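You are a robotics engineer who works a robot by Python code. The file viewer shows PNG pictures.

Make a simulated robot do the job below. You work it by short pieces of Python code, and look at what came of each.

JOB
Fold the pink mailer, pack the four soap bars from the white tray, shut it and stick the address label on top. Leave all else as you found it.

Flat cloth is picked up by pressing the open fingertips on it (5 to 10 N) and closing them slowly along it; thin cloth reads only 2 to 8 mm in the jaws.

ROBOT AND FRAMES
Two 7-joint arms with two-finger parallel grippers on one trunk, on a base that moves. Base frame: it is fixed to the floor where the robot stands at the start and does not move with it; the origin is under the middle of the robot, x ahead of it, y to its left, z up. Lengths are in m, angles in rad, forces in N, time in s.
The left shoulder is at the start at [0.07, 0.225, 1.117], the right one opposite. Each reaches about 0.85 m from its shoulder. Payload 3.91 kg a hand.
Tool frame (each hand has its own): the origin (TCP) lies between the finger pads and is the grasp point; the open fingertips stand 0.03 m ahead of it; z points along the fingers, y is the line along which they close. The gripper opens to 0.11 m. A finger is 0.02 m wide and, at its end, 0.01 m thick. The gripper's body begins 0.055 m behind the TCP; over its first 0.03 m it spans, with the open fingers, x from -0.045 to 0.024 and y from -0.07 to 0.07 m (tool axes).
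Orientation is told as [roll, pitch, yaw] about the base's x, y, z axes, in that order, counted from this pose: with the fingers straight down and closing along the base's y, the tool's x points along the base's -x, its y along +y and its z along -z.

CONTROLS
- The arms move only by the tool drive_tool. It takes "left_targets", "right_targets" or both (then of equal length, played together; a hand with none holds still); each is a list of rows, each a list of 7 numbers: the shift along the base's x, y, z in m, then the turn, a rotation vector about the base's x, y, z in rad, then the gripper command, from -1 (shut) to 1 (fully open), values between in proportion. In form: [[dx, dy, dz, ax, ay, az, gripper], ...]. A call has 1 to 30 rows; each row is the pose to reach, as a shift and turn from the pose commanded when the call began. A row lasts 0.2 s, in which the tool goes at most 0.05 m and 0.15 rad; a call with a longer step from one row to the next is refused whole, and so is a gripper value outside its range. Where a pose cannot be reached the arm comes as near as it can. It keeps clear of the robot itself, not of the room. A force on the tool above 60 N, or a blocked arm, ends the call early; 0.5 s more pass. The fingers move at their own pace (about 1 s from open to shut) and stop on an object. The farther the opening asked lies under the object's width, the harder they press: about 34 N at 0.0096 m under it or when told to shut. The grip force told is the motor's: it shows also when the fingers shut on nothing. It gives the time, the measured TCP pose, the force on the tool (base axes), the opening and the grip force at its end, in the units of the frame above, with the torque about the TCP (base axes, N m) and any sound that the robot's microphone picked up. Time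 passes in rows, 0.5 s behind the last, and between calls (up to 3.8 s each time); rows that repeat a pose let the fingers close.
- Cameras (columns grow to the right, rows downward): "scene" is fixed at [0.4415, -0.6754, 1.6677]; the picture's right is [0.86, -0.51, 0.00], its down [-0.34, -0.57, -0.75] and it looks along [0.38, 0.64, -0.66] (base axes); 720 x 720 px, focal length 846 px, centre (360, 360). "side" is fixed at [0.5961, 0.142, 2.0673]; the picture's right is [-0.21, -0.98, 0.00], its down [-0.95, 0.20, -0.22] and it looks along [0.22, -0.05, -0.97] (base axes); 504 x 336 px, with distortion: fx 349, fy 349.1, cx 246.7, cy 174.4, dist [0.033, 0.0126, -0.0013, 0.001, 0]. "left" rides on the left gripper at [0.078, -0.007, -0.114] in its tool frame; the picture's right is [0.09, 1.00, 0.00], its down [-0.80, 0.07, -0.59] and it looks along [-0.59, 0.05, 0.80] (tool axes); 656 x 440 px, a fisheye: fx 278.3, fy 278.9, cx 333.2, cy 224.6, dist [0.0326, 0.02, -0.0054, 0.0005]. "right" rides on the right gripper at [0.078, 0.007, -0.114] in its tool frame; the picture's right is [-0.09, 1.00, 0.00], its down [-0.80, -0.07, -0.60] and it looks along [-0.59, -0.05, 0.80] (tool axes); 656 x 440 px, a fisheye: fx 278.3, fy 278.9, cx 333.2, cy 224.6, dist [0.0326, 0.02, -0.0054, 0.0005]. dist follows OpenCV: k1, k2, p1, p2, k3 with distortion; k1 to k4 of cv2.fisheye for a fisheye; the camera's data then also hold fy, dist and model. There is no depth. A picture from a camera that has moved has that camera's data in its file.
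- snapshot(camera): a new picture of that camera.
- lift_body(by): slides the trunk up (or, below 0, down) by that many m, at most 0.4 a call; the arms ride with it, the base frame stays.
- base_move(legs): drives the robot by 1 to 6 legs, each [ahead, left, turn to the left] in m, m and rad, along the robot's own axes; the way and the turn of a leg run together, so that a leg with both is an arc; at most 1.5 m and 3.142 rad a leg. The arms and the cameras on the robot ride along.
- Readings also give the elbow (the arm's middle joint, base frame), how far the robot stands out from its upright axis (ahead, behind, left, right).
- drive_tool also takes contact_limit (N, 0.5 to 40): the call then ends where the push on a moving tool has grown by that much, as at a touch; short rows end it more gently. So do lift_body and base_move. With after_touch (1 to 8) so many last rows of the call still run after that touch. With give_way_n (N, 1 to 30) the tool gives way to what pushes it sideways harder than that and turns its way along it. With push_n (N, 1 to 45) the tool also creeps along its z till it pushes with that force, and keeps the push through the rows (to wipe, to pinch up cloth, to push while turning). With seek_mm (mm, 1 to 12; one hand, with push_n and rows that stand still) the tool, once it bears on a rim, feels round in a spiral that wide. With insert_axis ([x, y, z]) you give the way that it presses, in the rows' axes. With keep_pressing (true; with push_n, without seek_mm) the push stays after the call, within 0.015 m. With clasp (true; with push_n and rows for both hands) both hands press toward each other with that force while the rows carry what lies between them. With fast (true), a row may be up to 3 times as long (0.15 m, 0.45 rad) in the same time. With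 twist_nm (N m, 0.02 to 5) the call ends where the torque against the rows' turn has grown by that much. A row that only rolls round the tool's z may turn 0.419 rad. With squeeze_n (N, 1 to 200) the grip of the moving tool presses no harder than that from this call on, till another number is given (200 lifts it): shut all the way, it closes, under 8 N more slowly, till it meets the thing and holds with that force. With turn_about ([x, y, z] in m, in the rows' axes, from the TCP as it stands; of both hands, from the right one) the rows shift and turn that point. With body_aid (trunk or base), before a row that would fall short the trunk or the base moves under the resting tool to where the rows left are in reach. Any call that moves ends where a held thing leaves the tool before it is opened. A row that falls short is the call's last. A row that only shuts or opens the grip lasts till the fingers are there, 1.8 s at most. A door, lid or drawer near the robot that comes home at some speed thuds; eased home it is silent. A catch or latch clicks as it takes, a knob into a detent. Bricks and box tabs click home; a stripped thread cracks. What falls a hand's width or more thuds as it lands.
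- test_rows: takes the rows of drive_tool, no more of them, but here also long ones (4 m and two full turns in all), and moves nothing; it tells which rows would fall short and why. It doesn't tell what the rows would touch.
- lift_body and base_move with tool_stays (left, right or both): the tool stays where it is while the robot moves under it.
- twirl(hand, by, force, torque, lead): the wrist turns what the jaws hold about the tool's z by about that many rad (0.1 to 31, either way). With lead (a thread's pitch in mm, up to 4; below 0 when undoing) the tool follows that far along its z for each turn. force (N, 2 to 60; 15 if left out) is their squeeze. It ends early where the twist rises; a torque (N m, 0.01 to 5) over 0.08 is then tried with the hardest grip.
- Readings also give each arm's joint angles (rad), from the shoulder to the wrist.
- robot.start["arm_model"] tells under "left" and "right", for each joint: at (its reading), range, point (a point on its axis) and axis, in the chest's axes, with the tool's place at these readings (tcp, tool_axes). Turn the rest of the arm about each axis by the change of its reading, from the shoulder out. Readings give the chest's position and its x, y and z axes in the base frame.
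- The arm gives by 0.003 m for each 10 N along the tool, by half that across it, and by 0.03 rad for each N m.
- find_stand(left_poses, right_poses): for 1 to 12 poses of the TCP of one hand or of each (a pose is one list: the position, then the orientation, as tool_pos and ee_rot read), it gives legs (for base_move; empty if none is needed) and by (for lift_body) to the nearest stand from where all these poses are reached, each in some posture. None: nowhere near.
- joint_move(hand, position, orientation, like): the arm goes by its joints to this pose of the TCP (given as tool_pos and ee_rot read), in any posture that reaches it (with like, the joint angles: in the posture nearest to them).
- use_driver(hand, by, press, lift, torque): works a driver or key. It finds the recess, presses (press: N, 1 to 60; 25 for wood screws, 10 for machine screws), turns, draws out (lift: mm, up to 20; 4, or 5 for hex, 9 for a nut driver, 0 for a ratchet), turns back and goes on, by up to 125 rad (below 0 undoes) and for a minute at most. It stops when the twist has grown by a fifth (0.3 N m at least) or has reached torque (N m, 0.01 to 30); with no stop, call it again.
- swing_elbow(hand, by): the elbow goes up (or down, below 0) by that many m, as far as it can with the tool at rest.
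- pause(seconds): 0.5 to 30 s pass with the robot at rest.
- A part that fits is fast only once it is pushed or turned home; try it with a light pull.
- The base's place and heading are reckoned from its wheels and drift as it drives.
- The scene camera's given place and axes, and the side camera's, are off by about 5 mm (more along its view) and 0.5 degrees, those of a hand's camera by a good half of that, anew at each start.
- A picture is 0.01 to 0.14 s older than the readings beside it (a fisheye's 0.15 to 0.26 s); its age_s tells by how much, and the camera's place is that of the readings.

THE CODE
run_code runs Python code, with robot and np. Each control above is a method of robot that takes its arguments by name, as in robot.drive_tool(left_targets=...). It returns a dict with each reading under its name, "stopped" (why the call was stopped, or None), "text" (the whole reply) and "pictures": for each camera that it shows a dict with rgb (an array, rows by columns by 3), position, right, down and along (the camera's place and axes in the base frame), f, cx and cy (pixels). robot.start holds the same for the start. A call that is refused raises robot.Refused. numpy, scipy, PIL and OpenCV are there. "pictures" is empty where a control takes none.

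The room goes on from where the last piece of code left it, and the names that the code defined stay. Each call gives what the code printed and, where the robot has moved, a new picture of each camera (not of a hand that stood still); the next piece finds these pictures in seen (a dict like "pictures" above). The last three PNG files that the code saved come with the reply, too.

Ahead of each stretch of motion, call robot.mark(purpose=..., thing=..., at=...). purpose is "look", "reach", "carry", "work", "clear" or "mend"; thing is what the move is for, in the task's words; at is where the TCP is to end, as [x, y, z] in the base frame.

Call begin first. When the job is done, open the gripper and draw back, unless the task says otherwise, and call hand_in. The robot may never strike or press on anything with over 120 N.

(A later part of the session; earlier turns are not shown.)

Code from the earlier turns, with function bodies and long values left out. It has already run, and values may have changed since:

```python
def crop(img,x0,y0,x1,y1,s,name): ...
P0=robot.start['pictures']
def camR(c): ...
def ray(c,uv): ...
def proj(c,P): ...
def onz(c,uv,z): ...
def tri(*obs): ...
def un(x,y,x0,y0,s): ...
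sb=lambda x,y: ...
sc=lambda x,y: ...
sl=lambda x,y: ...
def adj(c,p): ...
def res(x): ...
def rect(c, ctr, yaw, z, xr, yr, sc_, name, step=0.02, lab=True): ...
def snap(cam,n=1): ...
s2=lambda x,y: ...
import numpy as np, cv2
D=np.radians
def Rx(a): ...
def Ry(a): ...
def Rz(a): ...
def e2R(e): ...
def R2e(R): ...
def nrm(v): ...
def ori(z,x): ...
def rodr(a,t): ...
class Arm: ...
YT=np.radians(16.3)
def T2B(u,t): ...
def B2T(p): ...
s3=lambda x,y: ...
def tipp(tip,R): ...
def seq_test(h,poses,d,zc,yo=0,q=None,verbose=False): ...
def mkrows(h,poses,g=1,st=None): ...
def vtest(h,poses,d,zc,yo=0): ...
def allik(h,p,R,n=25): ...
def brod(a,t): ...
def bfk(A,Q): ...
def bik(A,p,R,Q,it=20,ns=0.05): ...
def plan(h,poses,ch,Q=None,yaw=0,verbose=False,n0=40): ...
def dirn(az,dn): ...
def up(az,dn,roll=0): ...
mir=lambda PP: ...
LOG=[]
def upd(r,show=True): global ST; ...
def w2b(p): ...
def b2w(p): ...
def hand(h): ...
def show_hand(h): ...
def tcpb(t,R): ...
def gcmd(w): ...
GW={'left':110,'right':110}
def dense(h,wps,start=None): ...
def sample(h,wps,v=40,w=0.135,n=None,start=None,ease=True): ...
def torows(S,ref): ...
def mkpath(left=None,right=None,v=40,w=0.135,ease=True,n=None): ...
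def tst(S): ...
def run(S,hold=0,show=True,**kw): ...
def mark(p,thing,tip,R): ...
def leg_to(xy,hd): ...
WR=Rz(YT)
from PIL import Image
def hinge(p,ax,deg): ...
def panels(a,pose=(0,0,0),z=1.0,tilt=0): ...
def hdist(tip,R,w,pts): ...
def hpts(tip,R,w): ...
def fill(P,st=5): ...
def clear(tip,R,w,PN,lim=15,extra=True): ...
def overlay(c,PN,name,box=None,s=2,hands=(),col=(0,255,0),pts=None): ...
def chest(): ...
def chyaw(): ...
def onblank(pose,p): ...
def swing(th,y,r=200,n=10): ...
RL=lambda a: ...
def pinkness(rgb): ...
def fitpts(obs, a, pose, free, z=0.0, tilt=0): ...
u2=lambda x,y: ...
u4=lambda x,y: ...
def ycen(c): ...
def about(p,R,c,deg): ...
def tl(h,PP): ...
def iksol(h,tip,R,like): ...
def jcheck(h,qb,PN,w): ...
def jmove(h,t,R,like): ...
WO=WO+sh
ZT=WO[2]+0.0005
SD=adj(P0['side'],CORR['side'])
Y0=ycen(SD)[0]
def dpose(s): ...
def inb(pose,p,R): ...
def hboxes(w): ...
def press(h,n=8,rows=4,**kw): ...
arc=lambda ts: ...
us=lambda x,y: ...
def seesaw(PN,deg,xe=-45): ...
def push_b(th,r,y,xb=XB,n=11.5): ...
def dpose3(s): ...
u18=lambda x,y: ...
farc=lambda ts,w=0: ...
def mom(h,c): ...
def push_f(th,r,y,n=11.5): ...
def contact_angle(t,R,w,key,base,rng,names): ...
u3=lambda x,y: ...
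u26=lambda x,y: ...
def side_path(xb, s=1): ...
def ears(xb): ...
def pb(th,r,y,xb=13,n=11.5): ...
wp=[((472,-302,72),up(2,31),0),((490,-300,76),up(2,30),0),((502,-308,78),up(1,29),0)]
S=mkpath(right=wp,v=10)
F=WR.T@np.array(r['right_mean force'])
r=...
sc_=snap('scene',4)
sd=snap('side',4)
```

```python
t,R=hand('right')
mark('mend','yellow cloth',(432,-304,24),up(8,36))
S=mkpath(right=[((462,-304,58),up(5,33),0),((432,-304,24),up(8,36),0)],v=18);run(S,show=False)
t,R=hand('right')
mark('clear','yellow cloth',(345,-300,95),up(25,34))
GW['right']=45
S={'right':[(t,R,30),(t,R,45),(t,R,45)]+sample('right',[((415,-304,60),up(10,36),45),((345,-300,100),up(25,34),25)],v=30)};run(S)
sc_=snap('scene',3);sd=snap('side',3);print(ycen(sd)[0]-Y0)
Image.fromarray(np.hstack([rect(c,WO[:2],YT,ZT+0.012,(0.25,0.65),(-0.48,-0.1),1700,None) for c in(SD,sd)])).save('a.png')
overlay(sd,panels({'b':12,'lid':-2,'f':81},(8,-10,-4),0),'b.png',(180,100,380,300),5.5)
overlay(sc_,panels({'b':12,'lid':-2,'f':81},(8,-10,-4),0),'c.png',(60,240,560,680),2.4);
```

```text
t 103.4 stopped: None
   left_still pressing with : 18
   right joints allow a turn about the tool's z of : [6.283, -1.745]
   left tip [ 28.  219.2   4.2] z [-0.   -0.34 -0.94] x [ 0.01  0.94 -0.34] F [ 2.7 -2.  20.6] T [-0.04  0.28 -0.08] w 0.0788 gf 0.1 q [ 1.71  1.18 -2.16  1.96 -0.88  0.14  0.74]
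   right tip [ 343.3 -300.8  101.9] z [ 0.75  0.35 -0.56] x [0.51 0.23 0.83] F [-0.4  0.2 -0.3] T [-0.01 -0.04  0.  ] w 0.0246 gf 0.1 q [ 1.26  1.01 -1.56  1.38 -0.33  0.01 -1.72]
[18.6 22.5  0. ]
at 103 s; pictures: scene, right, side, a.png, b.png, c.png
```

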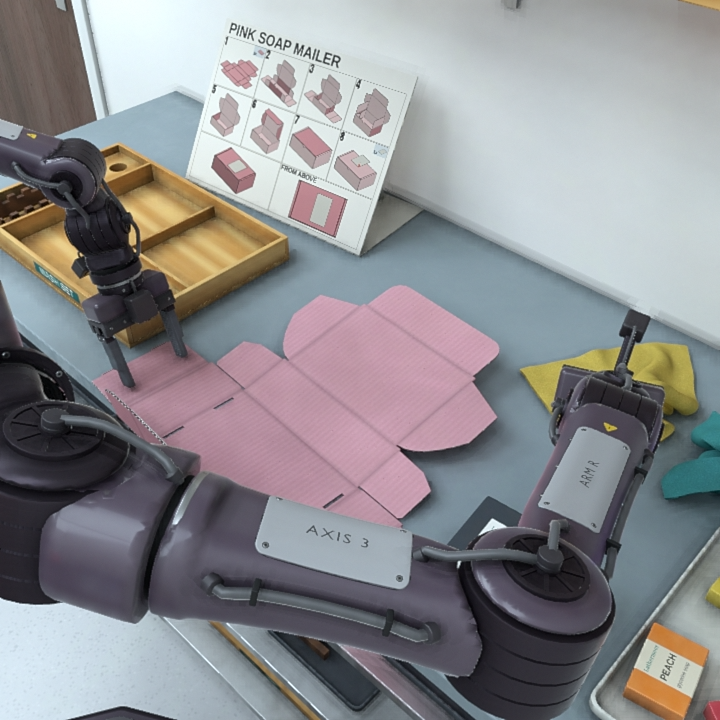

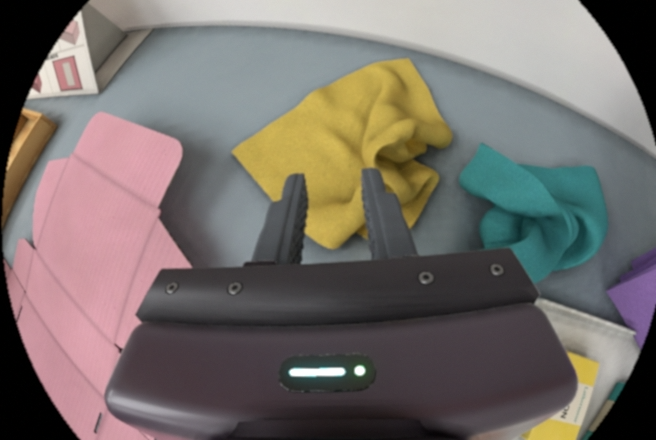

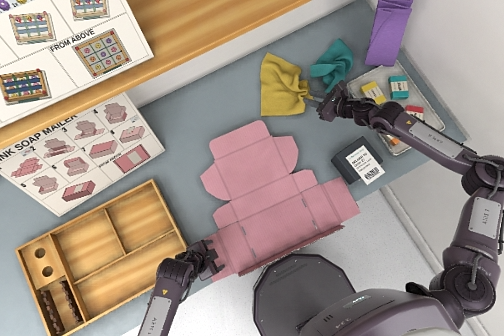

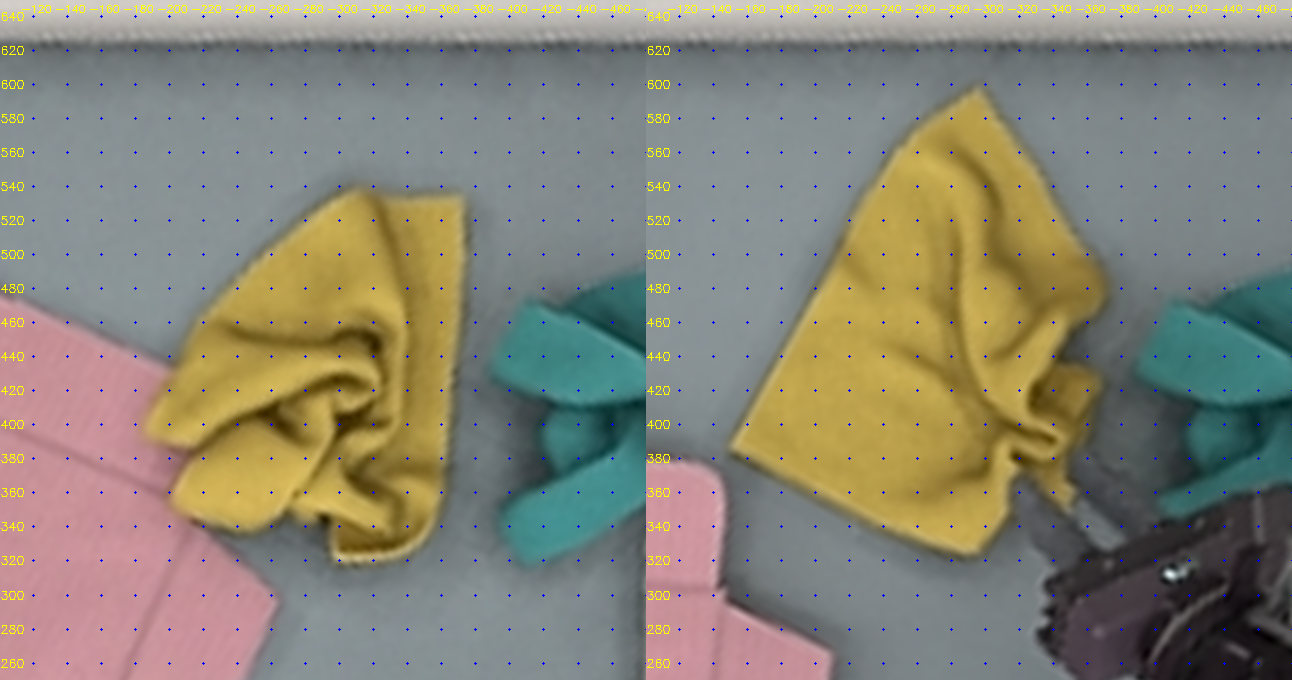

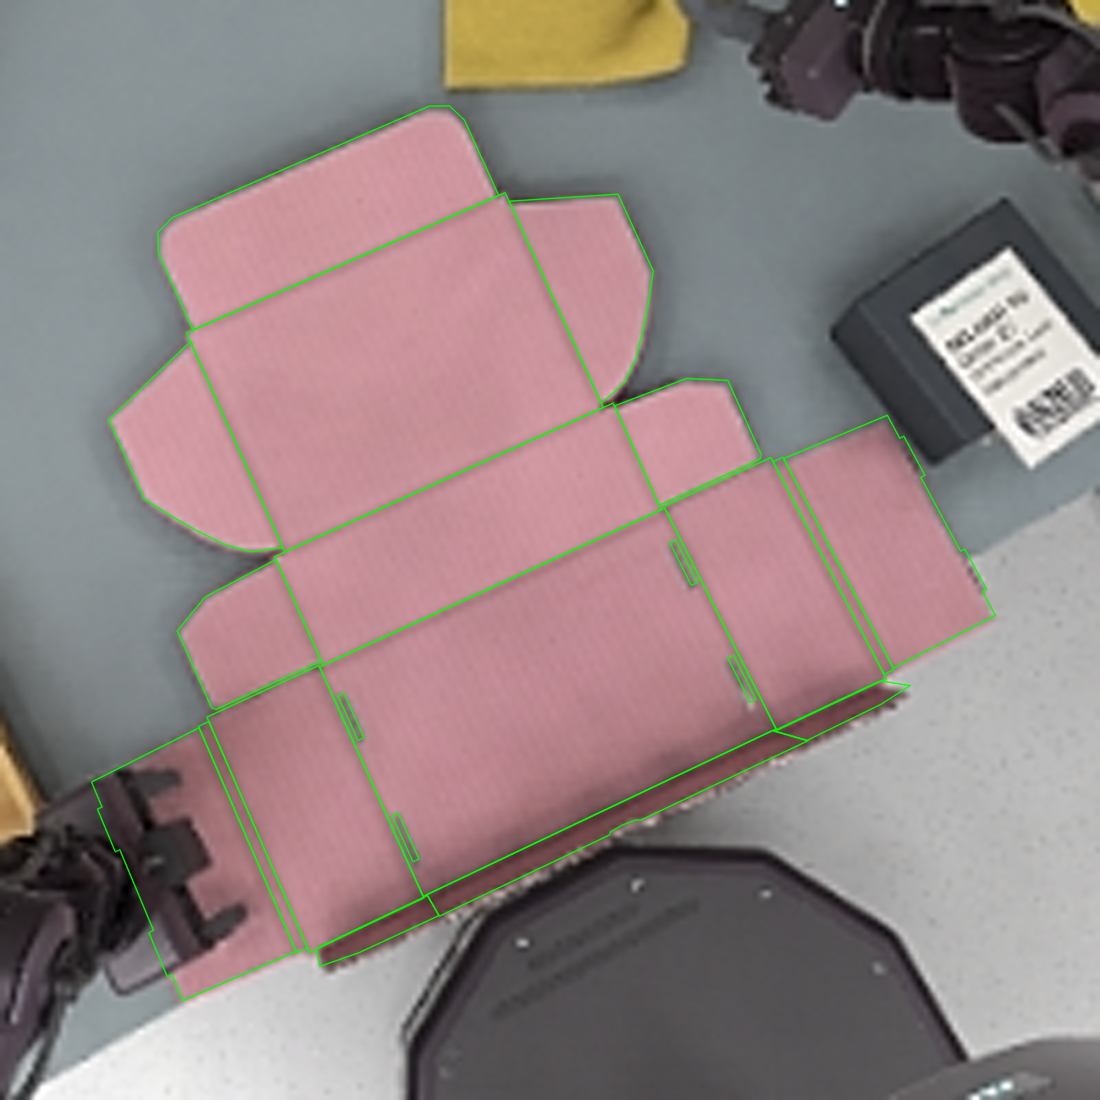

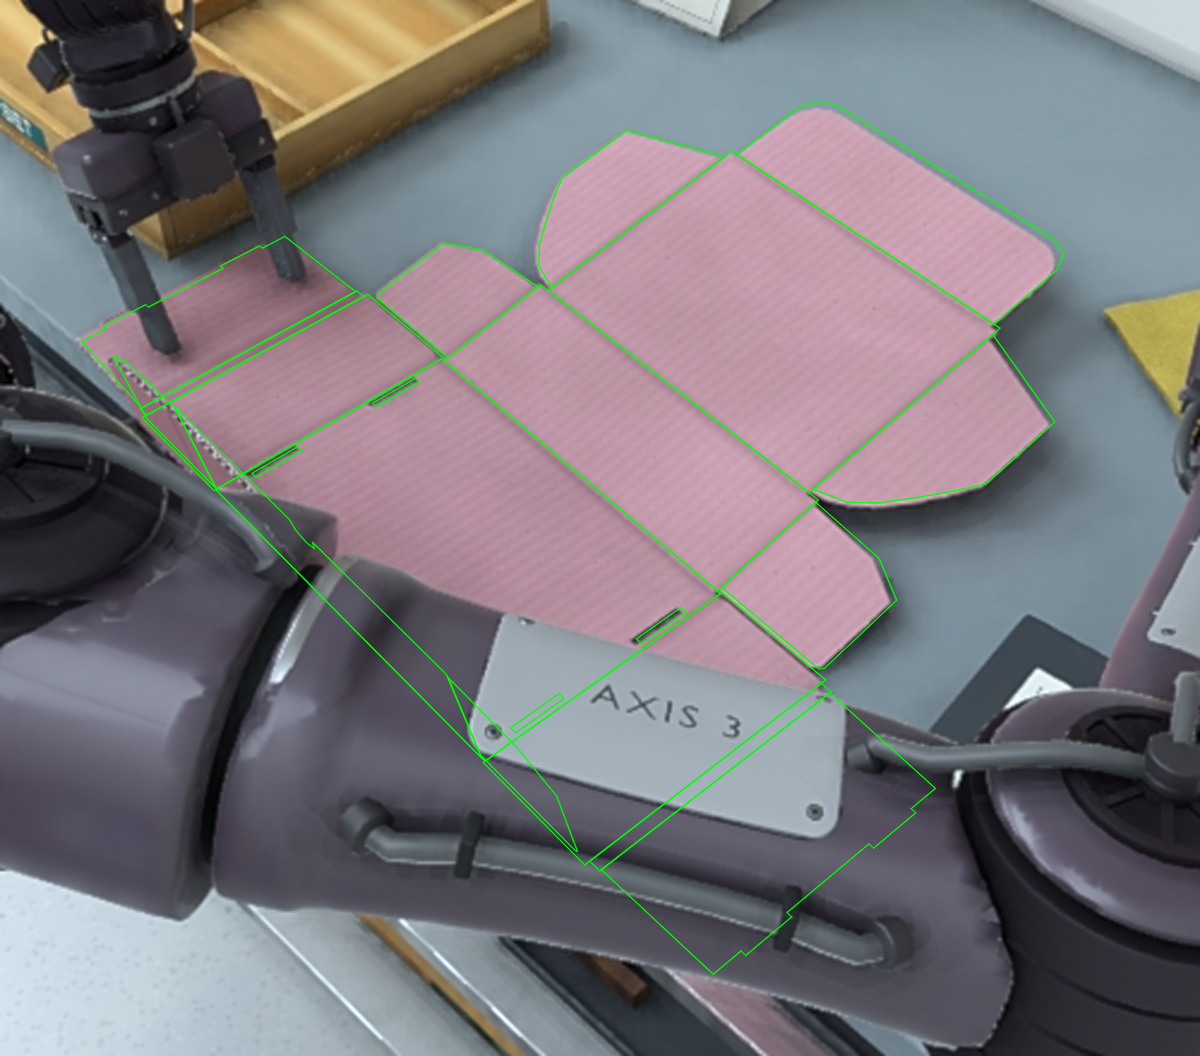

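```python
pose=(8,-9,-4)
def pbb(th,r,y,n=11.5): return np.array([76+r*np.cos(D(th))+n*np.sin(D(th)),y,0.5+r*np.sin(D(th))-n*np.cos(D(th))])
B=lambda p,R,w=0:(*inb(pose,np.array(p,float),R),w)
app=[((300,-285,70),up(55,30),5),B((258,-225,22),up(84,26)),B((258,-195,9),up(84,26)),B((258,-152,9),up(84,26))]
lift=[B(pbb(25,175,-135,22),up(86,22)),B(pbb(45,150,-115,18),up(90,17)),B(pbb(68,122,-110,14),up(92,16)),B(pbb(90,104,-108,12),up(92,16)),B(pbb(110,96,-108,13),up(92,16)),B(pbb(128,93,-108,14),up(92,16))]
S1=mkpath(right=app,v=30);S2={'right':sample('right',lift,v=18,start=app[-1][:2])}
tst({'right':S1['right']+S2['right']})
for t,R,w in S1['right'][-5:]+S2['right'][::2]:
    q=Rz(D(-pose[2]))@(t-np.r_[pose[:2],0]);a0=max(12,int(np.degrees(np.arctan2(q[2],q[0]-76))))
    for a in range(a0,160,1):
        PN=panels({'b':a,'lid':-2,'f':79},pose,0)
        if min(hdist(t,R,w,fill(PN[n],8))[0] for n in('lid','wR','back','ebR'))>1.4: break
    print(t.round(),a,{k:v for k,v in clear(t,R,w,PN,14).items() if 'fing' not in k})
tLh,RLh=hand('left');print(clear(tLh,RLh,79,panels({'b':135,'lid':8,'f':79},pose,0),30,False))
```

```text
right 29 rows / 1 : every row is in reach
[ 256. -265.   36.] 12 {}
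[ 250. -249.   20.] 12 {'table': 11}
[ 252. -222.    9.] 12 {'table': 0}
[ 254. -193.    9.] 12 {'table': 0}
[ 255. -179.    9.] 13 {'table': 0}
[ 254. -176.   17.] 17 {'table': 8}
[ 245. -164.   48.] 28 {}
[ 227. -151.   73.] 39 {'wR:BODY': 10}
[ 201. -139.   91.] 49 {'wR:BODY': 2}
[ 169. -133.  103.] 61 {'wR:BODY': 2}
[ 136. -128.  108.] 72 {'wR:BODY': 0}
[ 102. -124.  106.] 86 {'wR:BODY': 2}
[  69. -121.  100.] 103 {'wR:BODY': 7}
[  38. -119.   87.] 124 {'wR:BODY': 9}
{'sL:fing': 22, 'tL:fing': 16, 'iL:fing': 1}
at 103 s; pictures: scene, side
```

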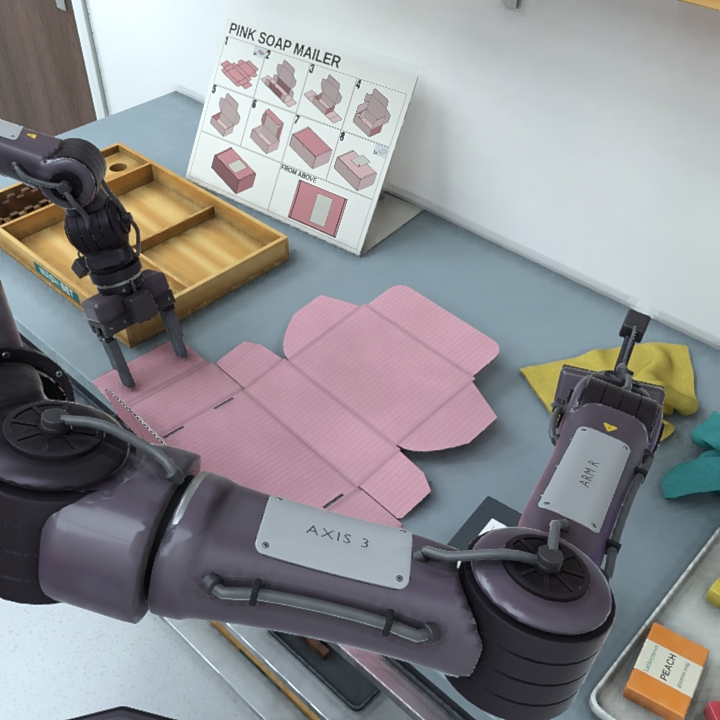

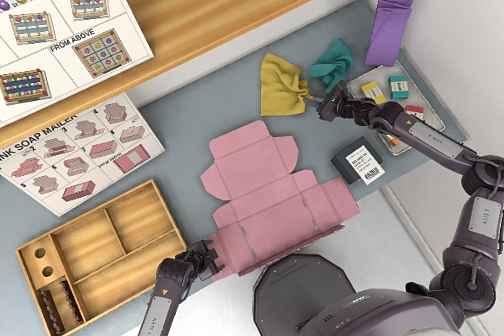

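```python
app=[((300,-290,72),up(55,30),5),B((258,-228,26),up(84,26)),B((258,-196,11),up(84,26)),B((258,-153,11),up(84,26))]
mark('reach','pink mailer lid',*app[-1][:2])
run(mkpath(right=app,v=30,w=0.14))
cr=snap('right');overlay(cr,panels({'b':12,'lid':-2,'f':79},pose,0),'a.png',None,2);
```

```text
t 106.0 stopped: None
   left_still pressing with : 18
   right joints allow a turn about the tool's z of : [6.109, -1.92]
   left tip [ 27.9 219.4   4.3] z [-0.   -0.34 -0.94] x [ 0.01  0.94 -0.34] F [ 2.6  0.1 19.3] T [-0.02  0.26 -0.03] w 0.0788 gf 0.1 q [ 1.71  1.18 -2.16  1.96 -0.89  0.14  0.74]
   right tip [ 256.8 -182.1   11.5] z [ 0.16  0.89 -0.44] x [0.08 0.43 0.9 ] F [ 1.8 -3.2 -0.2] T [0.01 0.01 0.02] w 0.0 gf 26.5 q [ 1.21  0.65 -1.82  0.82 -0.26  1.05 -2.26]
at 106 s; pictures: scene, right, side, a.png
```

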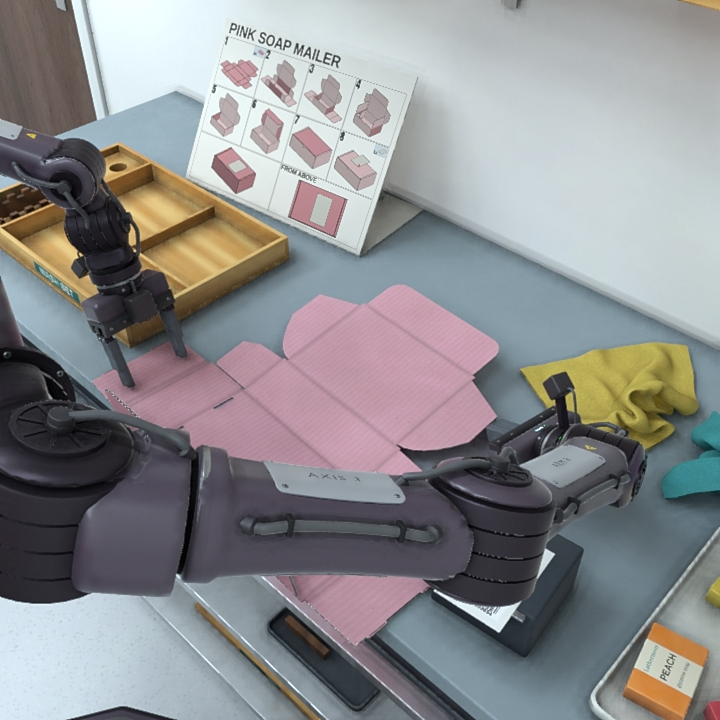

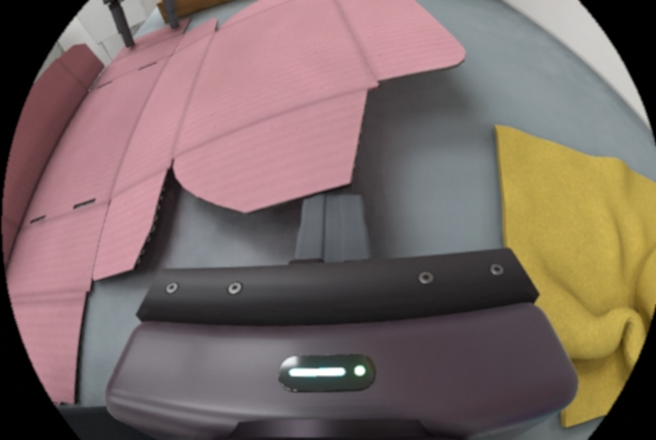

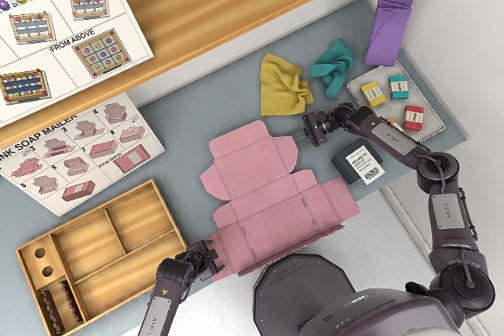

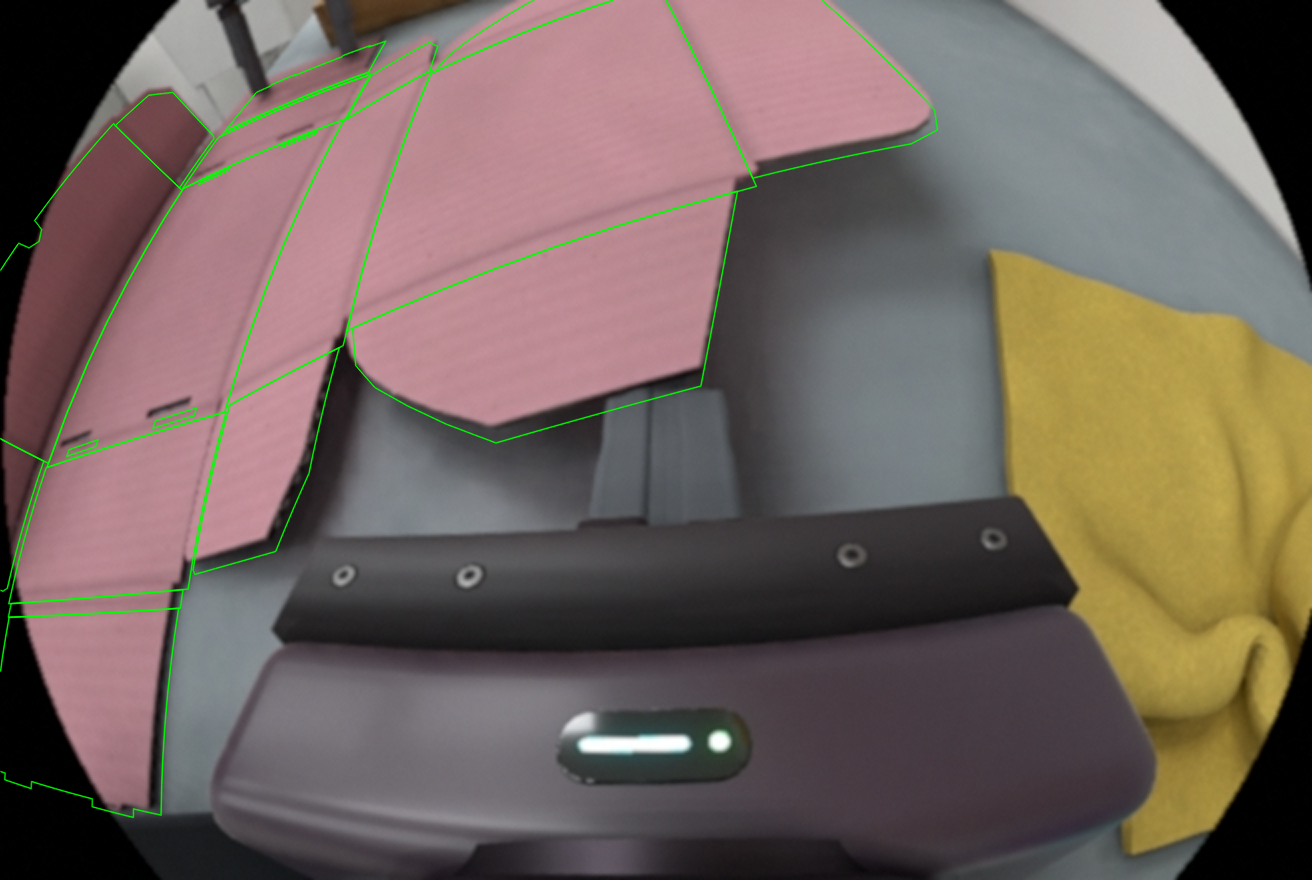

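```python
lift=[B(pbb(18,180,-150,24),up(85,24)),B(pbb(28,170,-136,22),up(86,21)),B(pbb(45,150,-122,18),up(90,17)),B(pbb(68,122,-117,14),up(92,15)),B(pbb(90,104,-114,12),up(92,15))]
mark('work','pink mailer back wall',*B(pbb(140,93,-112,14),up(92,15))[:2])
S=mkpath(right=lift,v=18);tst(S);run(S)
cr=snap('right');overlay(cr,panels({'b':84,'lid':8,'f':79},pose,0),'a.png',None,2);overlay(snap('scene',2),panels({'b':84,'lid':8,'f':79},pose,0),'b.png',(60,150,560,680),2.2);
```

```text
right 14 rows / 1 : every row is in reach
t 107.5 stopped: stopped in row 6 (left hand): the force on the tool passed its limit at 98 N (the readings are from after the stop); the commanded pose is now the measured one
   right joints allow a turn about the tool's z of : [6.109, -1.745]
   stops so far : 1, the hardest at 98 N
   stopped in row 6 (left hand) : the force on the tool passed its limit at 98 N (the readings are from after the stop); the commanded pose is now the measured one
   left tip [ 24.6 226.3   3.8] z [-0.01 -0.33 -0.95] x [ 0.    0.95 -0.33] F [-1.9  0.2  3.8] T [-0.02  0.01 -0.01] w 0.0788 gf 0.0 q [ 1.72  1.2  -2.16  1.98 -0.91  0.12  0.74]
   right tip [ 232.8 -161.    65.8] z [ 0.13  0.92 -0.36] x [0.04 0.35 0.93] F [ 0.2 -0.4  0.4] T [-0.   -0.04 -0.01] w 0.0 gf 26.6 q [ 1.25  0.81 -1.76  1.1  -0.26  0.99 -2.24]
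at 108 s; hardest force stop 98 N; pictures: scene, right, left, side, a.png, b.png
```

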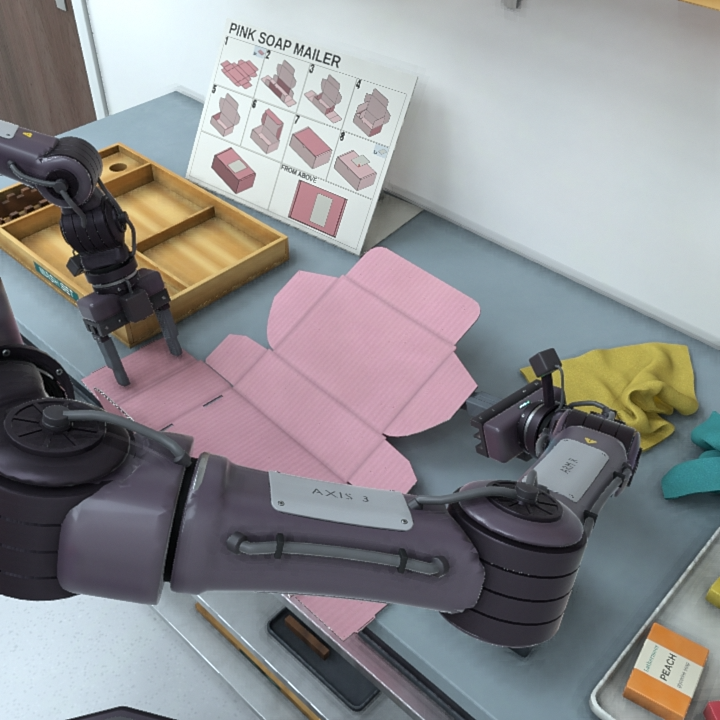

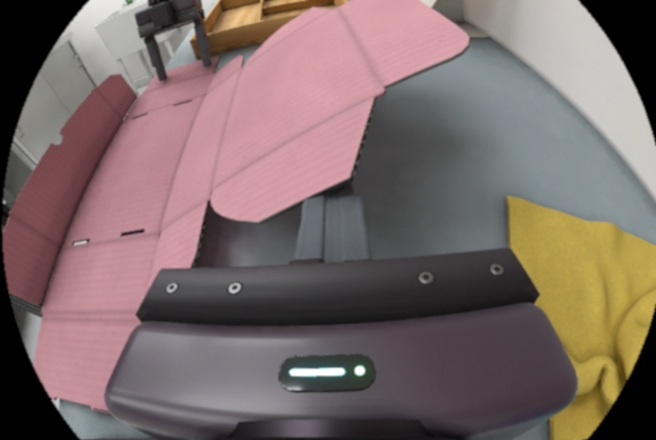

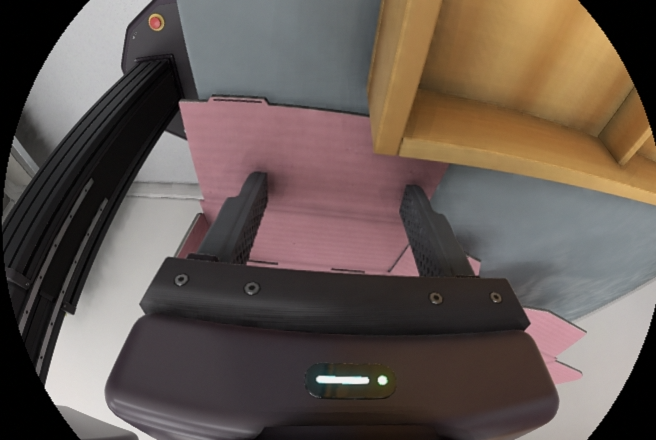

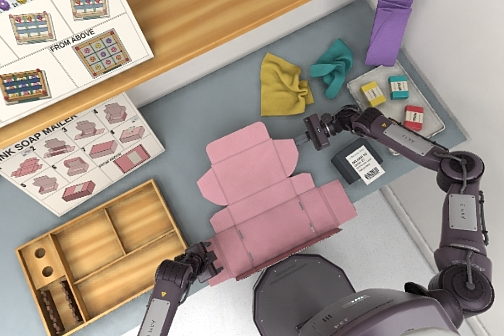

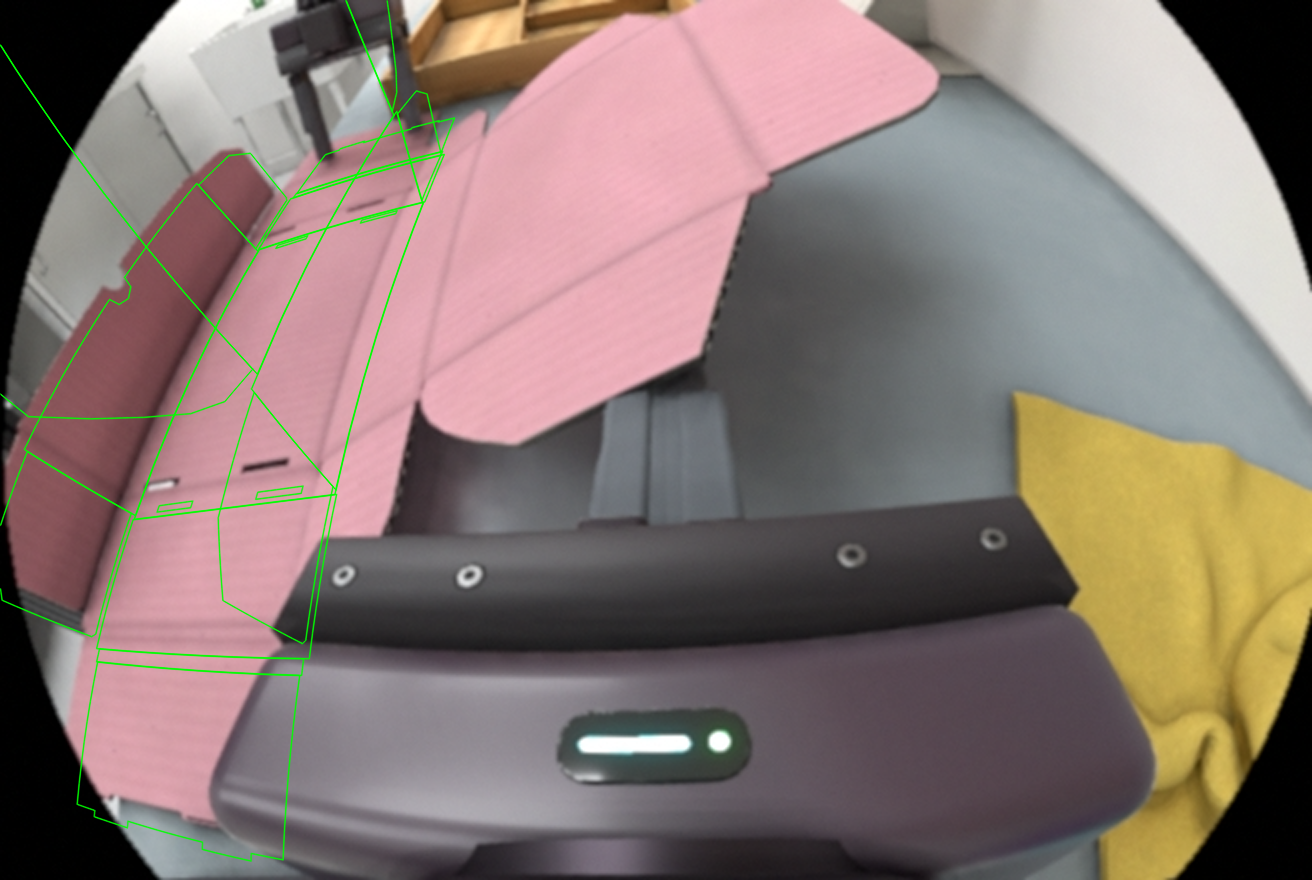

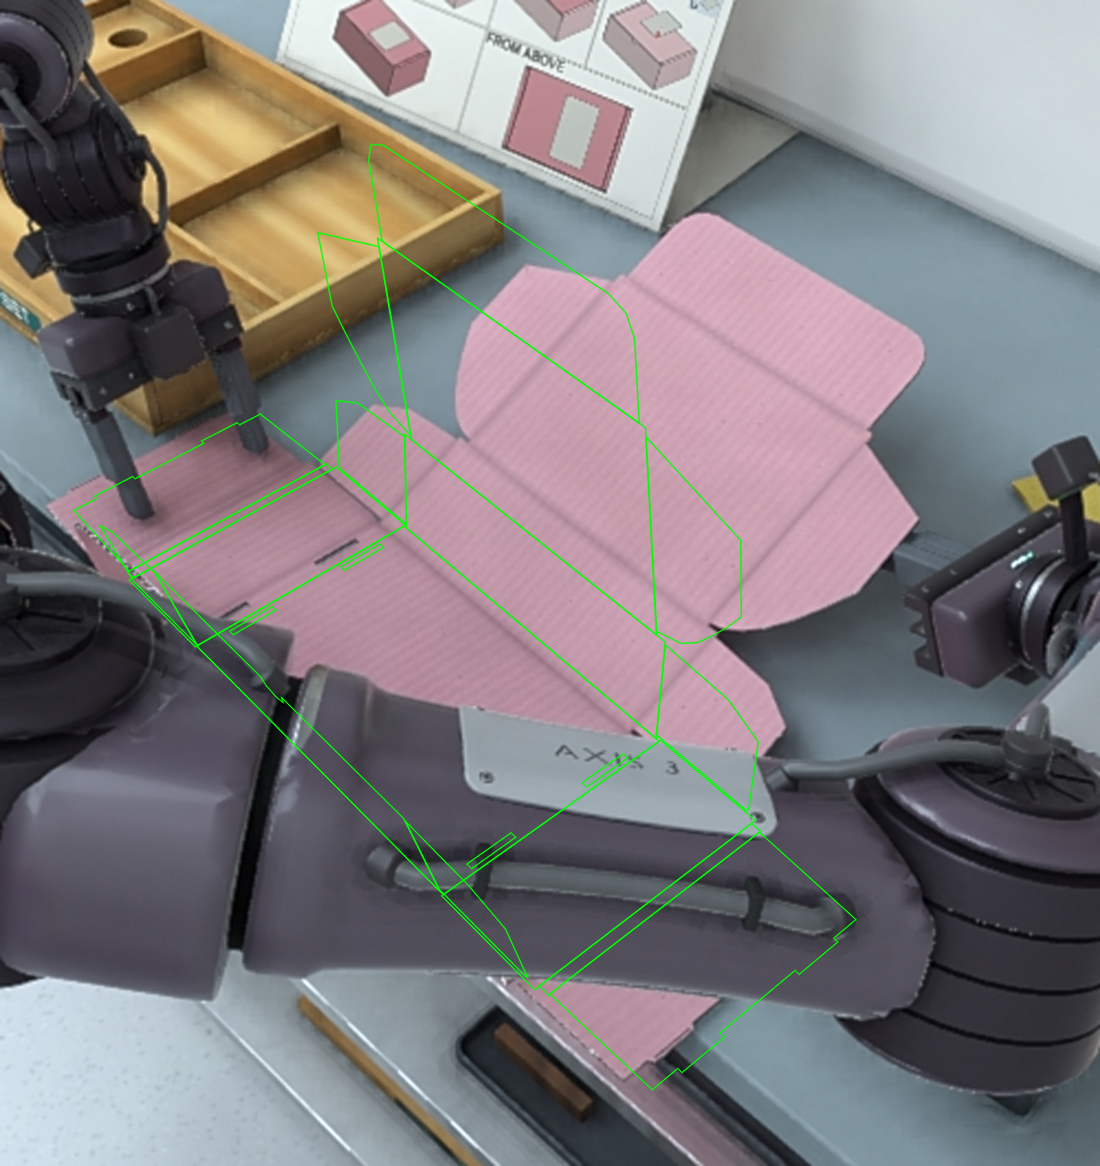

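```python
sc_=snap('scene',3);sd=snap('side',3)
u22=lambda x,y:un(x,y,60,150,2.2)
A_,P_,_,_=fitpts([(sc_,'slotL0','c',u22(336,552)),(sc_,'floor',2,u22(381,522)),(sc_,'iL',1,u22(48,506)),(sc_,'iR',1,u22(626,1078)),(sc_,'lid',0,u22(711,625)),(sc_,'wR',6,u22(918,518)),(sc_,'wL',6,u22(528,265)),(sc_,'lid',3,u22(873,435)),(sc_,'ebR',3,u22(785,725))],{'b':27,'lid':0,'f':79},(2,4,-4),['X','Y','yaw','b','lid','wR'],0.5)
pose=tuple(P_);PN=panels({**A_,'f':79},pose,0);overlay(sd,PN,'b.png',(180,100,380,300),5.5)
t,R=hand('right');q=Rz(D(-pose[2]))@(t-np.r_[pose[:2],0]);print(q,np.hypot(q[0]-76,q[2]),np.degrees(np.arctan2(q[2],q[0]-76)))
print(LOG[-1]['text'][-600:])
a=np.vstack([cv2.resize(im,None,fx=5,fy=5,interpolation=cv2.INTER_CUBIC) for im in(P0['scene']['rgb'][290:360,90:300],sc_['rgb'][290:360,90:300])]);Image.fromarray(a).save('a.png')
```

```text
{'X': 1.0, 'Y': 5.1, 'yaw': -3.5, 'b': 24.9, 'lid': 0.5, 'wR': 11.8} res [ 0.3 -0.2 -1.1 -0.7  0.3  0.3 -0.6 -0.1 -1.8  0.3  1.  -0.7 -0.5  0.1  0.5 -0.1  1.7  0.7]
[ 241.5523 -151.6427   65.7509] 178.13128186264268 21.661032104956746
758, 1.103, -0.264, 0.991, -2.241]
right_elbow: [0.6823, -0.4316, 1.189]
right joints allow a turn about the tool's z of: [6.109, -1.745]
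trunk travel left (down, up): [-0.758, 0.182]
robot x, y, heading: [0.2986, -0.1003, 0.275]
stands out: [0.657, 0.265, 0.574, 0.497]
chest position: [0.3038, -0.0948, 1.2623]
chest axes: [[0.9616, 0.2745, -0.0046], [-0.2745, 0.9616, -0.0005], [0.0043, 0.0017, 1.0]]
stops so far: 1, the hardest at 98 N
stopped in row 6 (left hand): the force on the tool passed its limit at 98 N (the readings are from after the stop); the commanded pose is now the measured one
at 108 s; pictures: b.png, a.png
```

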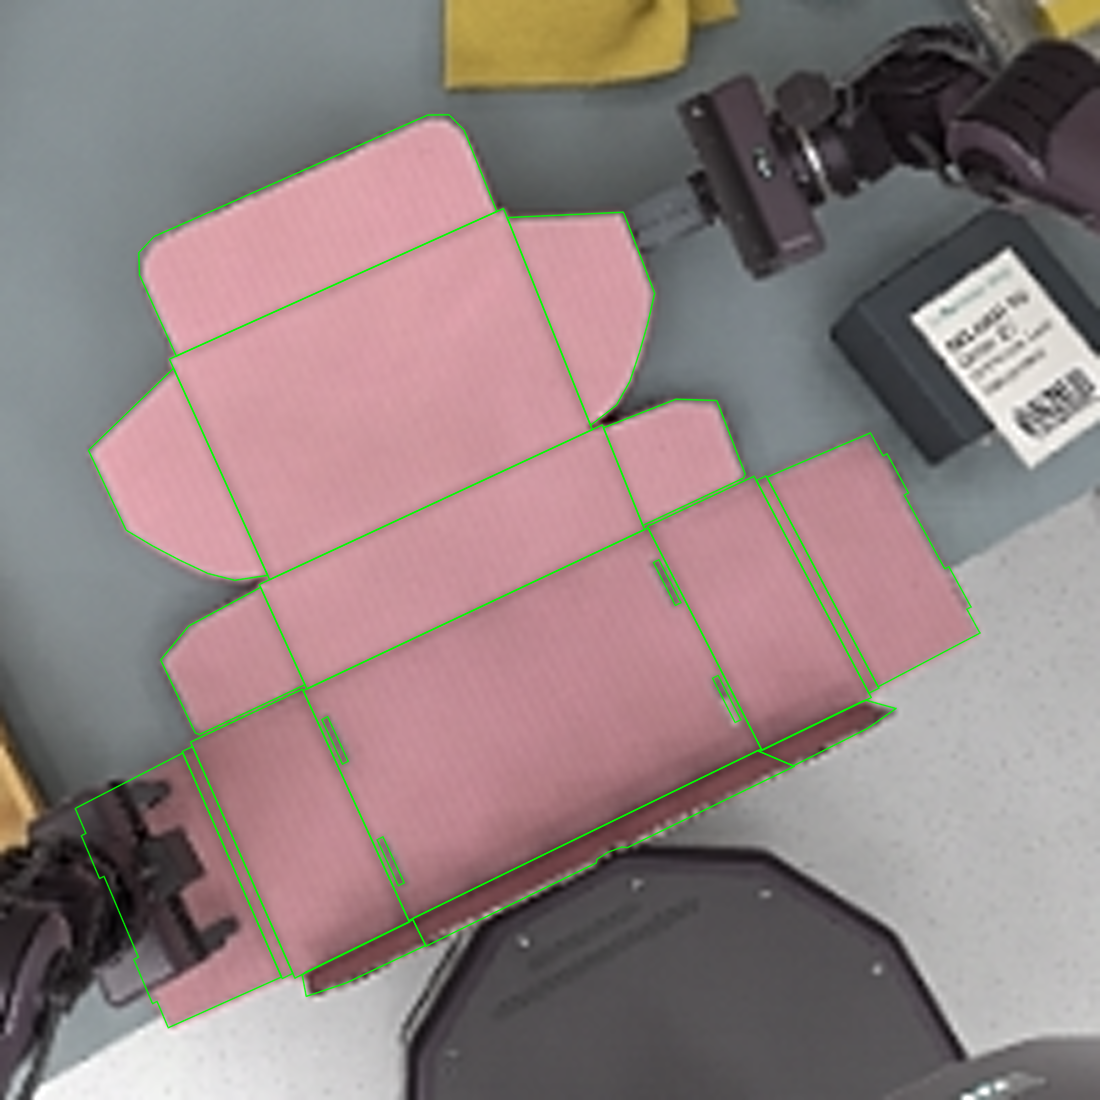

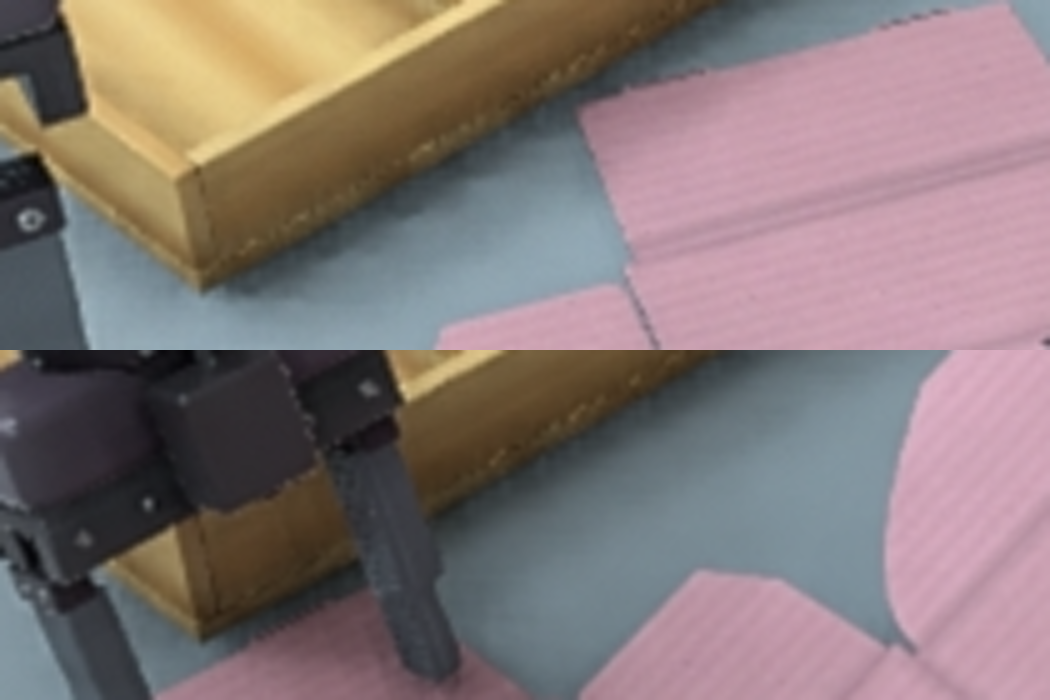

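```python
press('left',14,4,show=False)
lift=[B(pbb(35,177,-150,12),up(91,15)),B(pbb(47,174,-147,12),up(99,8))]
lift2=[B(pbb(58,155,-130,12),up(101,6)),B(pbb(72,128,-116,12),up(100,8)),B(pbb(90,106,-112,12),up(99,10))]
S=mkpath(right=lift+lift2,v=15);tst(S)
print([{k:v for k,v in clear(t,R,w,{},25).items()} for t,R,w in S['right'][::3]])
run(mkpath(right=lift,v=12),contact_limit=6)
```

```text
right 14 rows / 1 : every row is in reach
[{}, {}, {}, {}, {}]
t 112.2 stopped: None
   left_still pressing with : 14
   right joints allow a turn about the tool's z of : [5.236, -2.094]
   stops so far : 1, the hardest at 98 N
   left tip [ 25.5 225.4   2.2] z [-0.   -0.32 -0.95] x [ 0.01  0.95 -0.32] F [-0.9  3.8 13.8] T [ 0.15  0.07 -0.13] w 0.0808 gf 1.9 q [ 1.72  1.19 -2.16  1.97 -0.91  0.12  0.74]
   right tip [ 195.2 -155.1  119.3] z [-0.09  0.99 -0.14] x [-0.01  0.14  0.99] F [ 1.1  1.  -0.3] T [-0.   -0.01 -0.01] w 0.0 gf 26.0 q [ 1.25  0.78 -1.74  1.03 -0.23  1.35 -2.25]
at 112 s; pictures: scene, right, side
```

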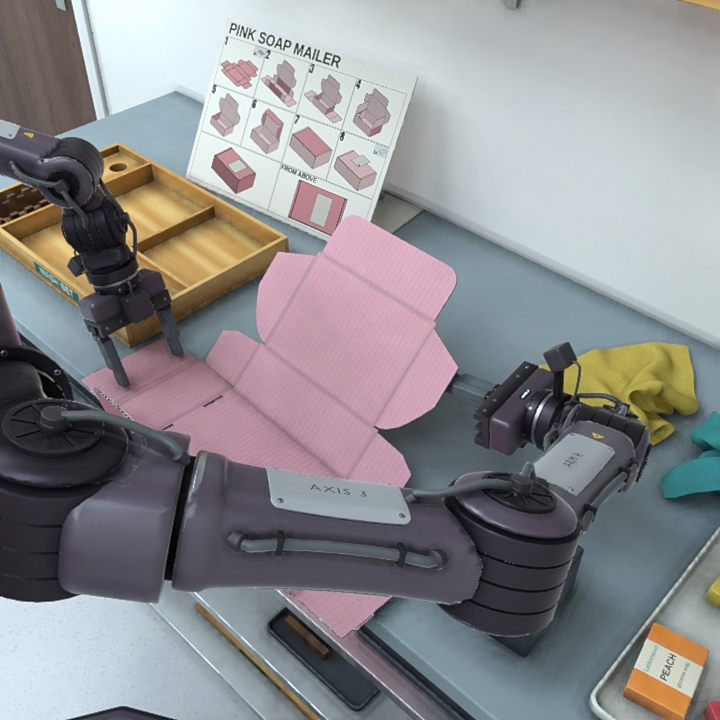

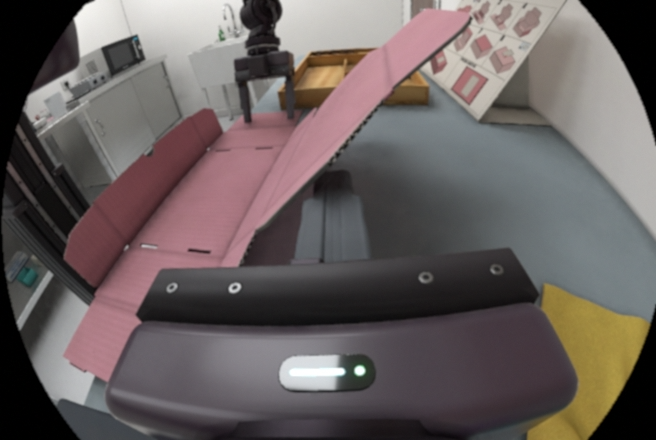

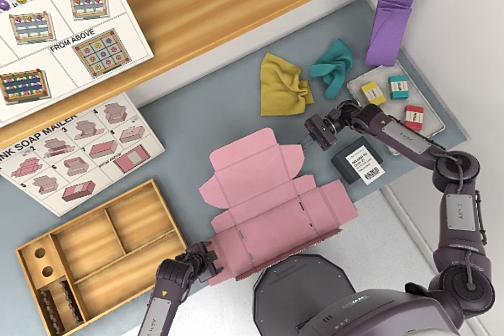

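```python
run(mkpath(right=lift2,v=14),contact_limit=7)
cr=snap('right');overlay(cr,panels({'b':86,'lid':8,'f':79},pose,0),'a.png',None,2);overlay(snap('scene',2),panels({'b':86,'lid':8,'f':79},pose,0),'b.png',(60,150,560,680),2.2);
```

```text
t 117.3 stopped: stopped in row 10 (right hand): the force on the tool changed by as much as was asked; the commanded pose now lies on the row's line, as far along as the tool got
   left_still pressing with : 14
   right joints allow a turn about the tool's z of : [5.934, -1.396]
   stops so far : 1, the hardest at 98 N
   stopped in row 10 (right hand) : the force on the tool changed by as much as was asked; the commanded pose now lies on the row's line, as far along as the tool got
   left tip [ 24.9 223.7   3.4] z [-0.01 -0.32 -0.95] x [ 0.01  0.95 -0.32] F [-1.2  3.1 14.1] T [ 0.06  0.13 -0.28] w 0.0803 gf 0.8 q [ 1.71  1.18 -2.16  1.97 -0.91  0.12  0.74]
   right tip [ 101.4 -114.6  114.6] z [-0.1   0.98 -0.15] x [-0.02  0.15  0.99] F [ 2.8 -0.5 -0.7] T [-0.02  0.02 -0.06] w 0.0 gf 26.1 q [ 1.2   1.01 -1.74  1.52 -0.21  1.08 -2.28]
at 117 s; pictures: scene, right, side, a.png, b.png
```

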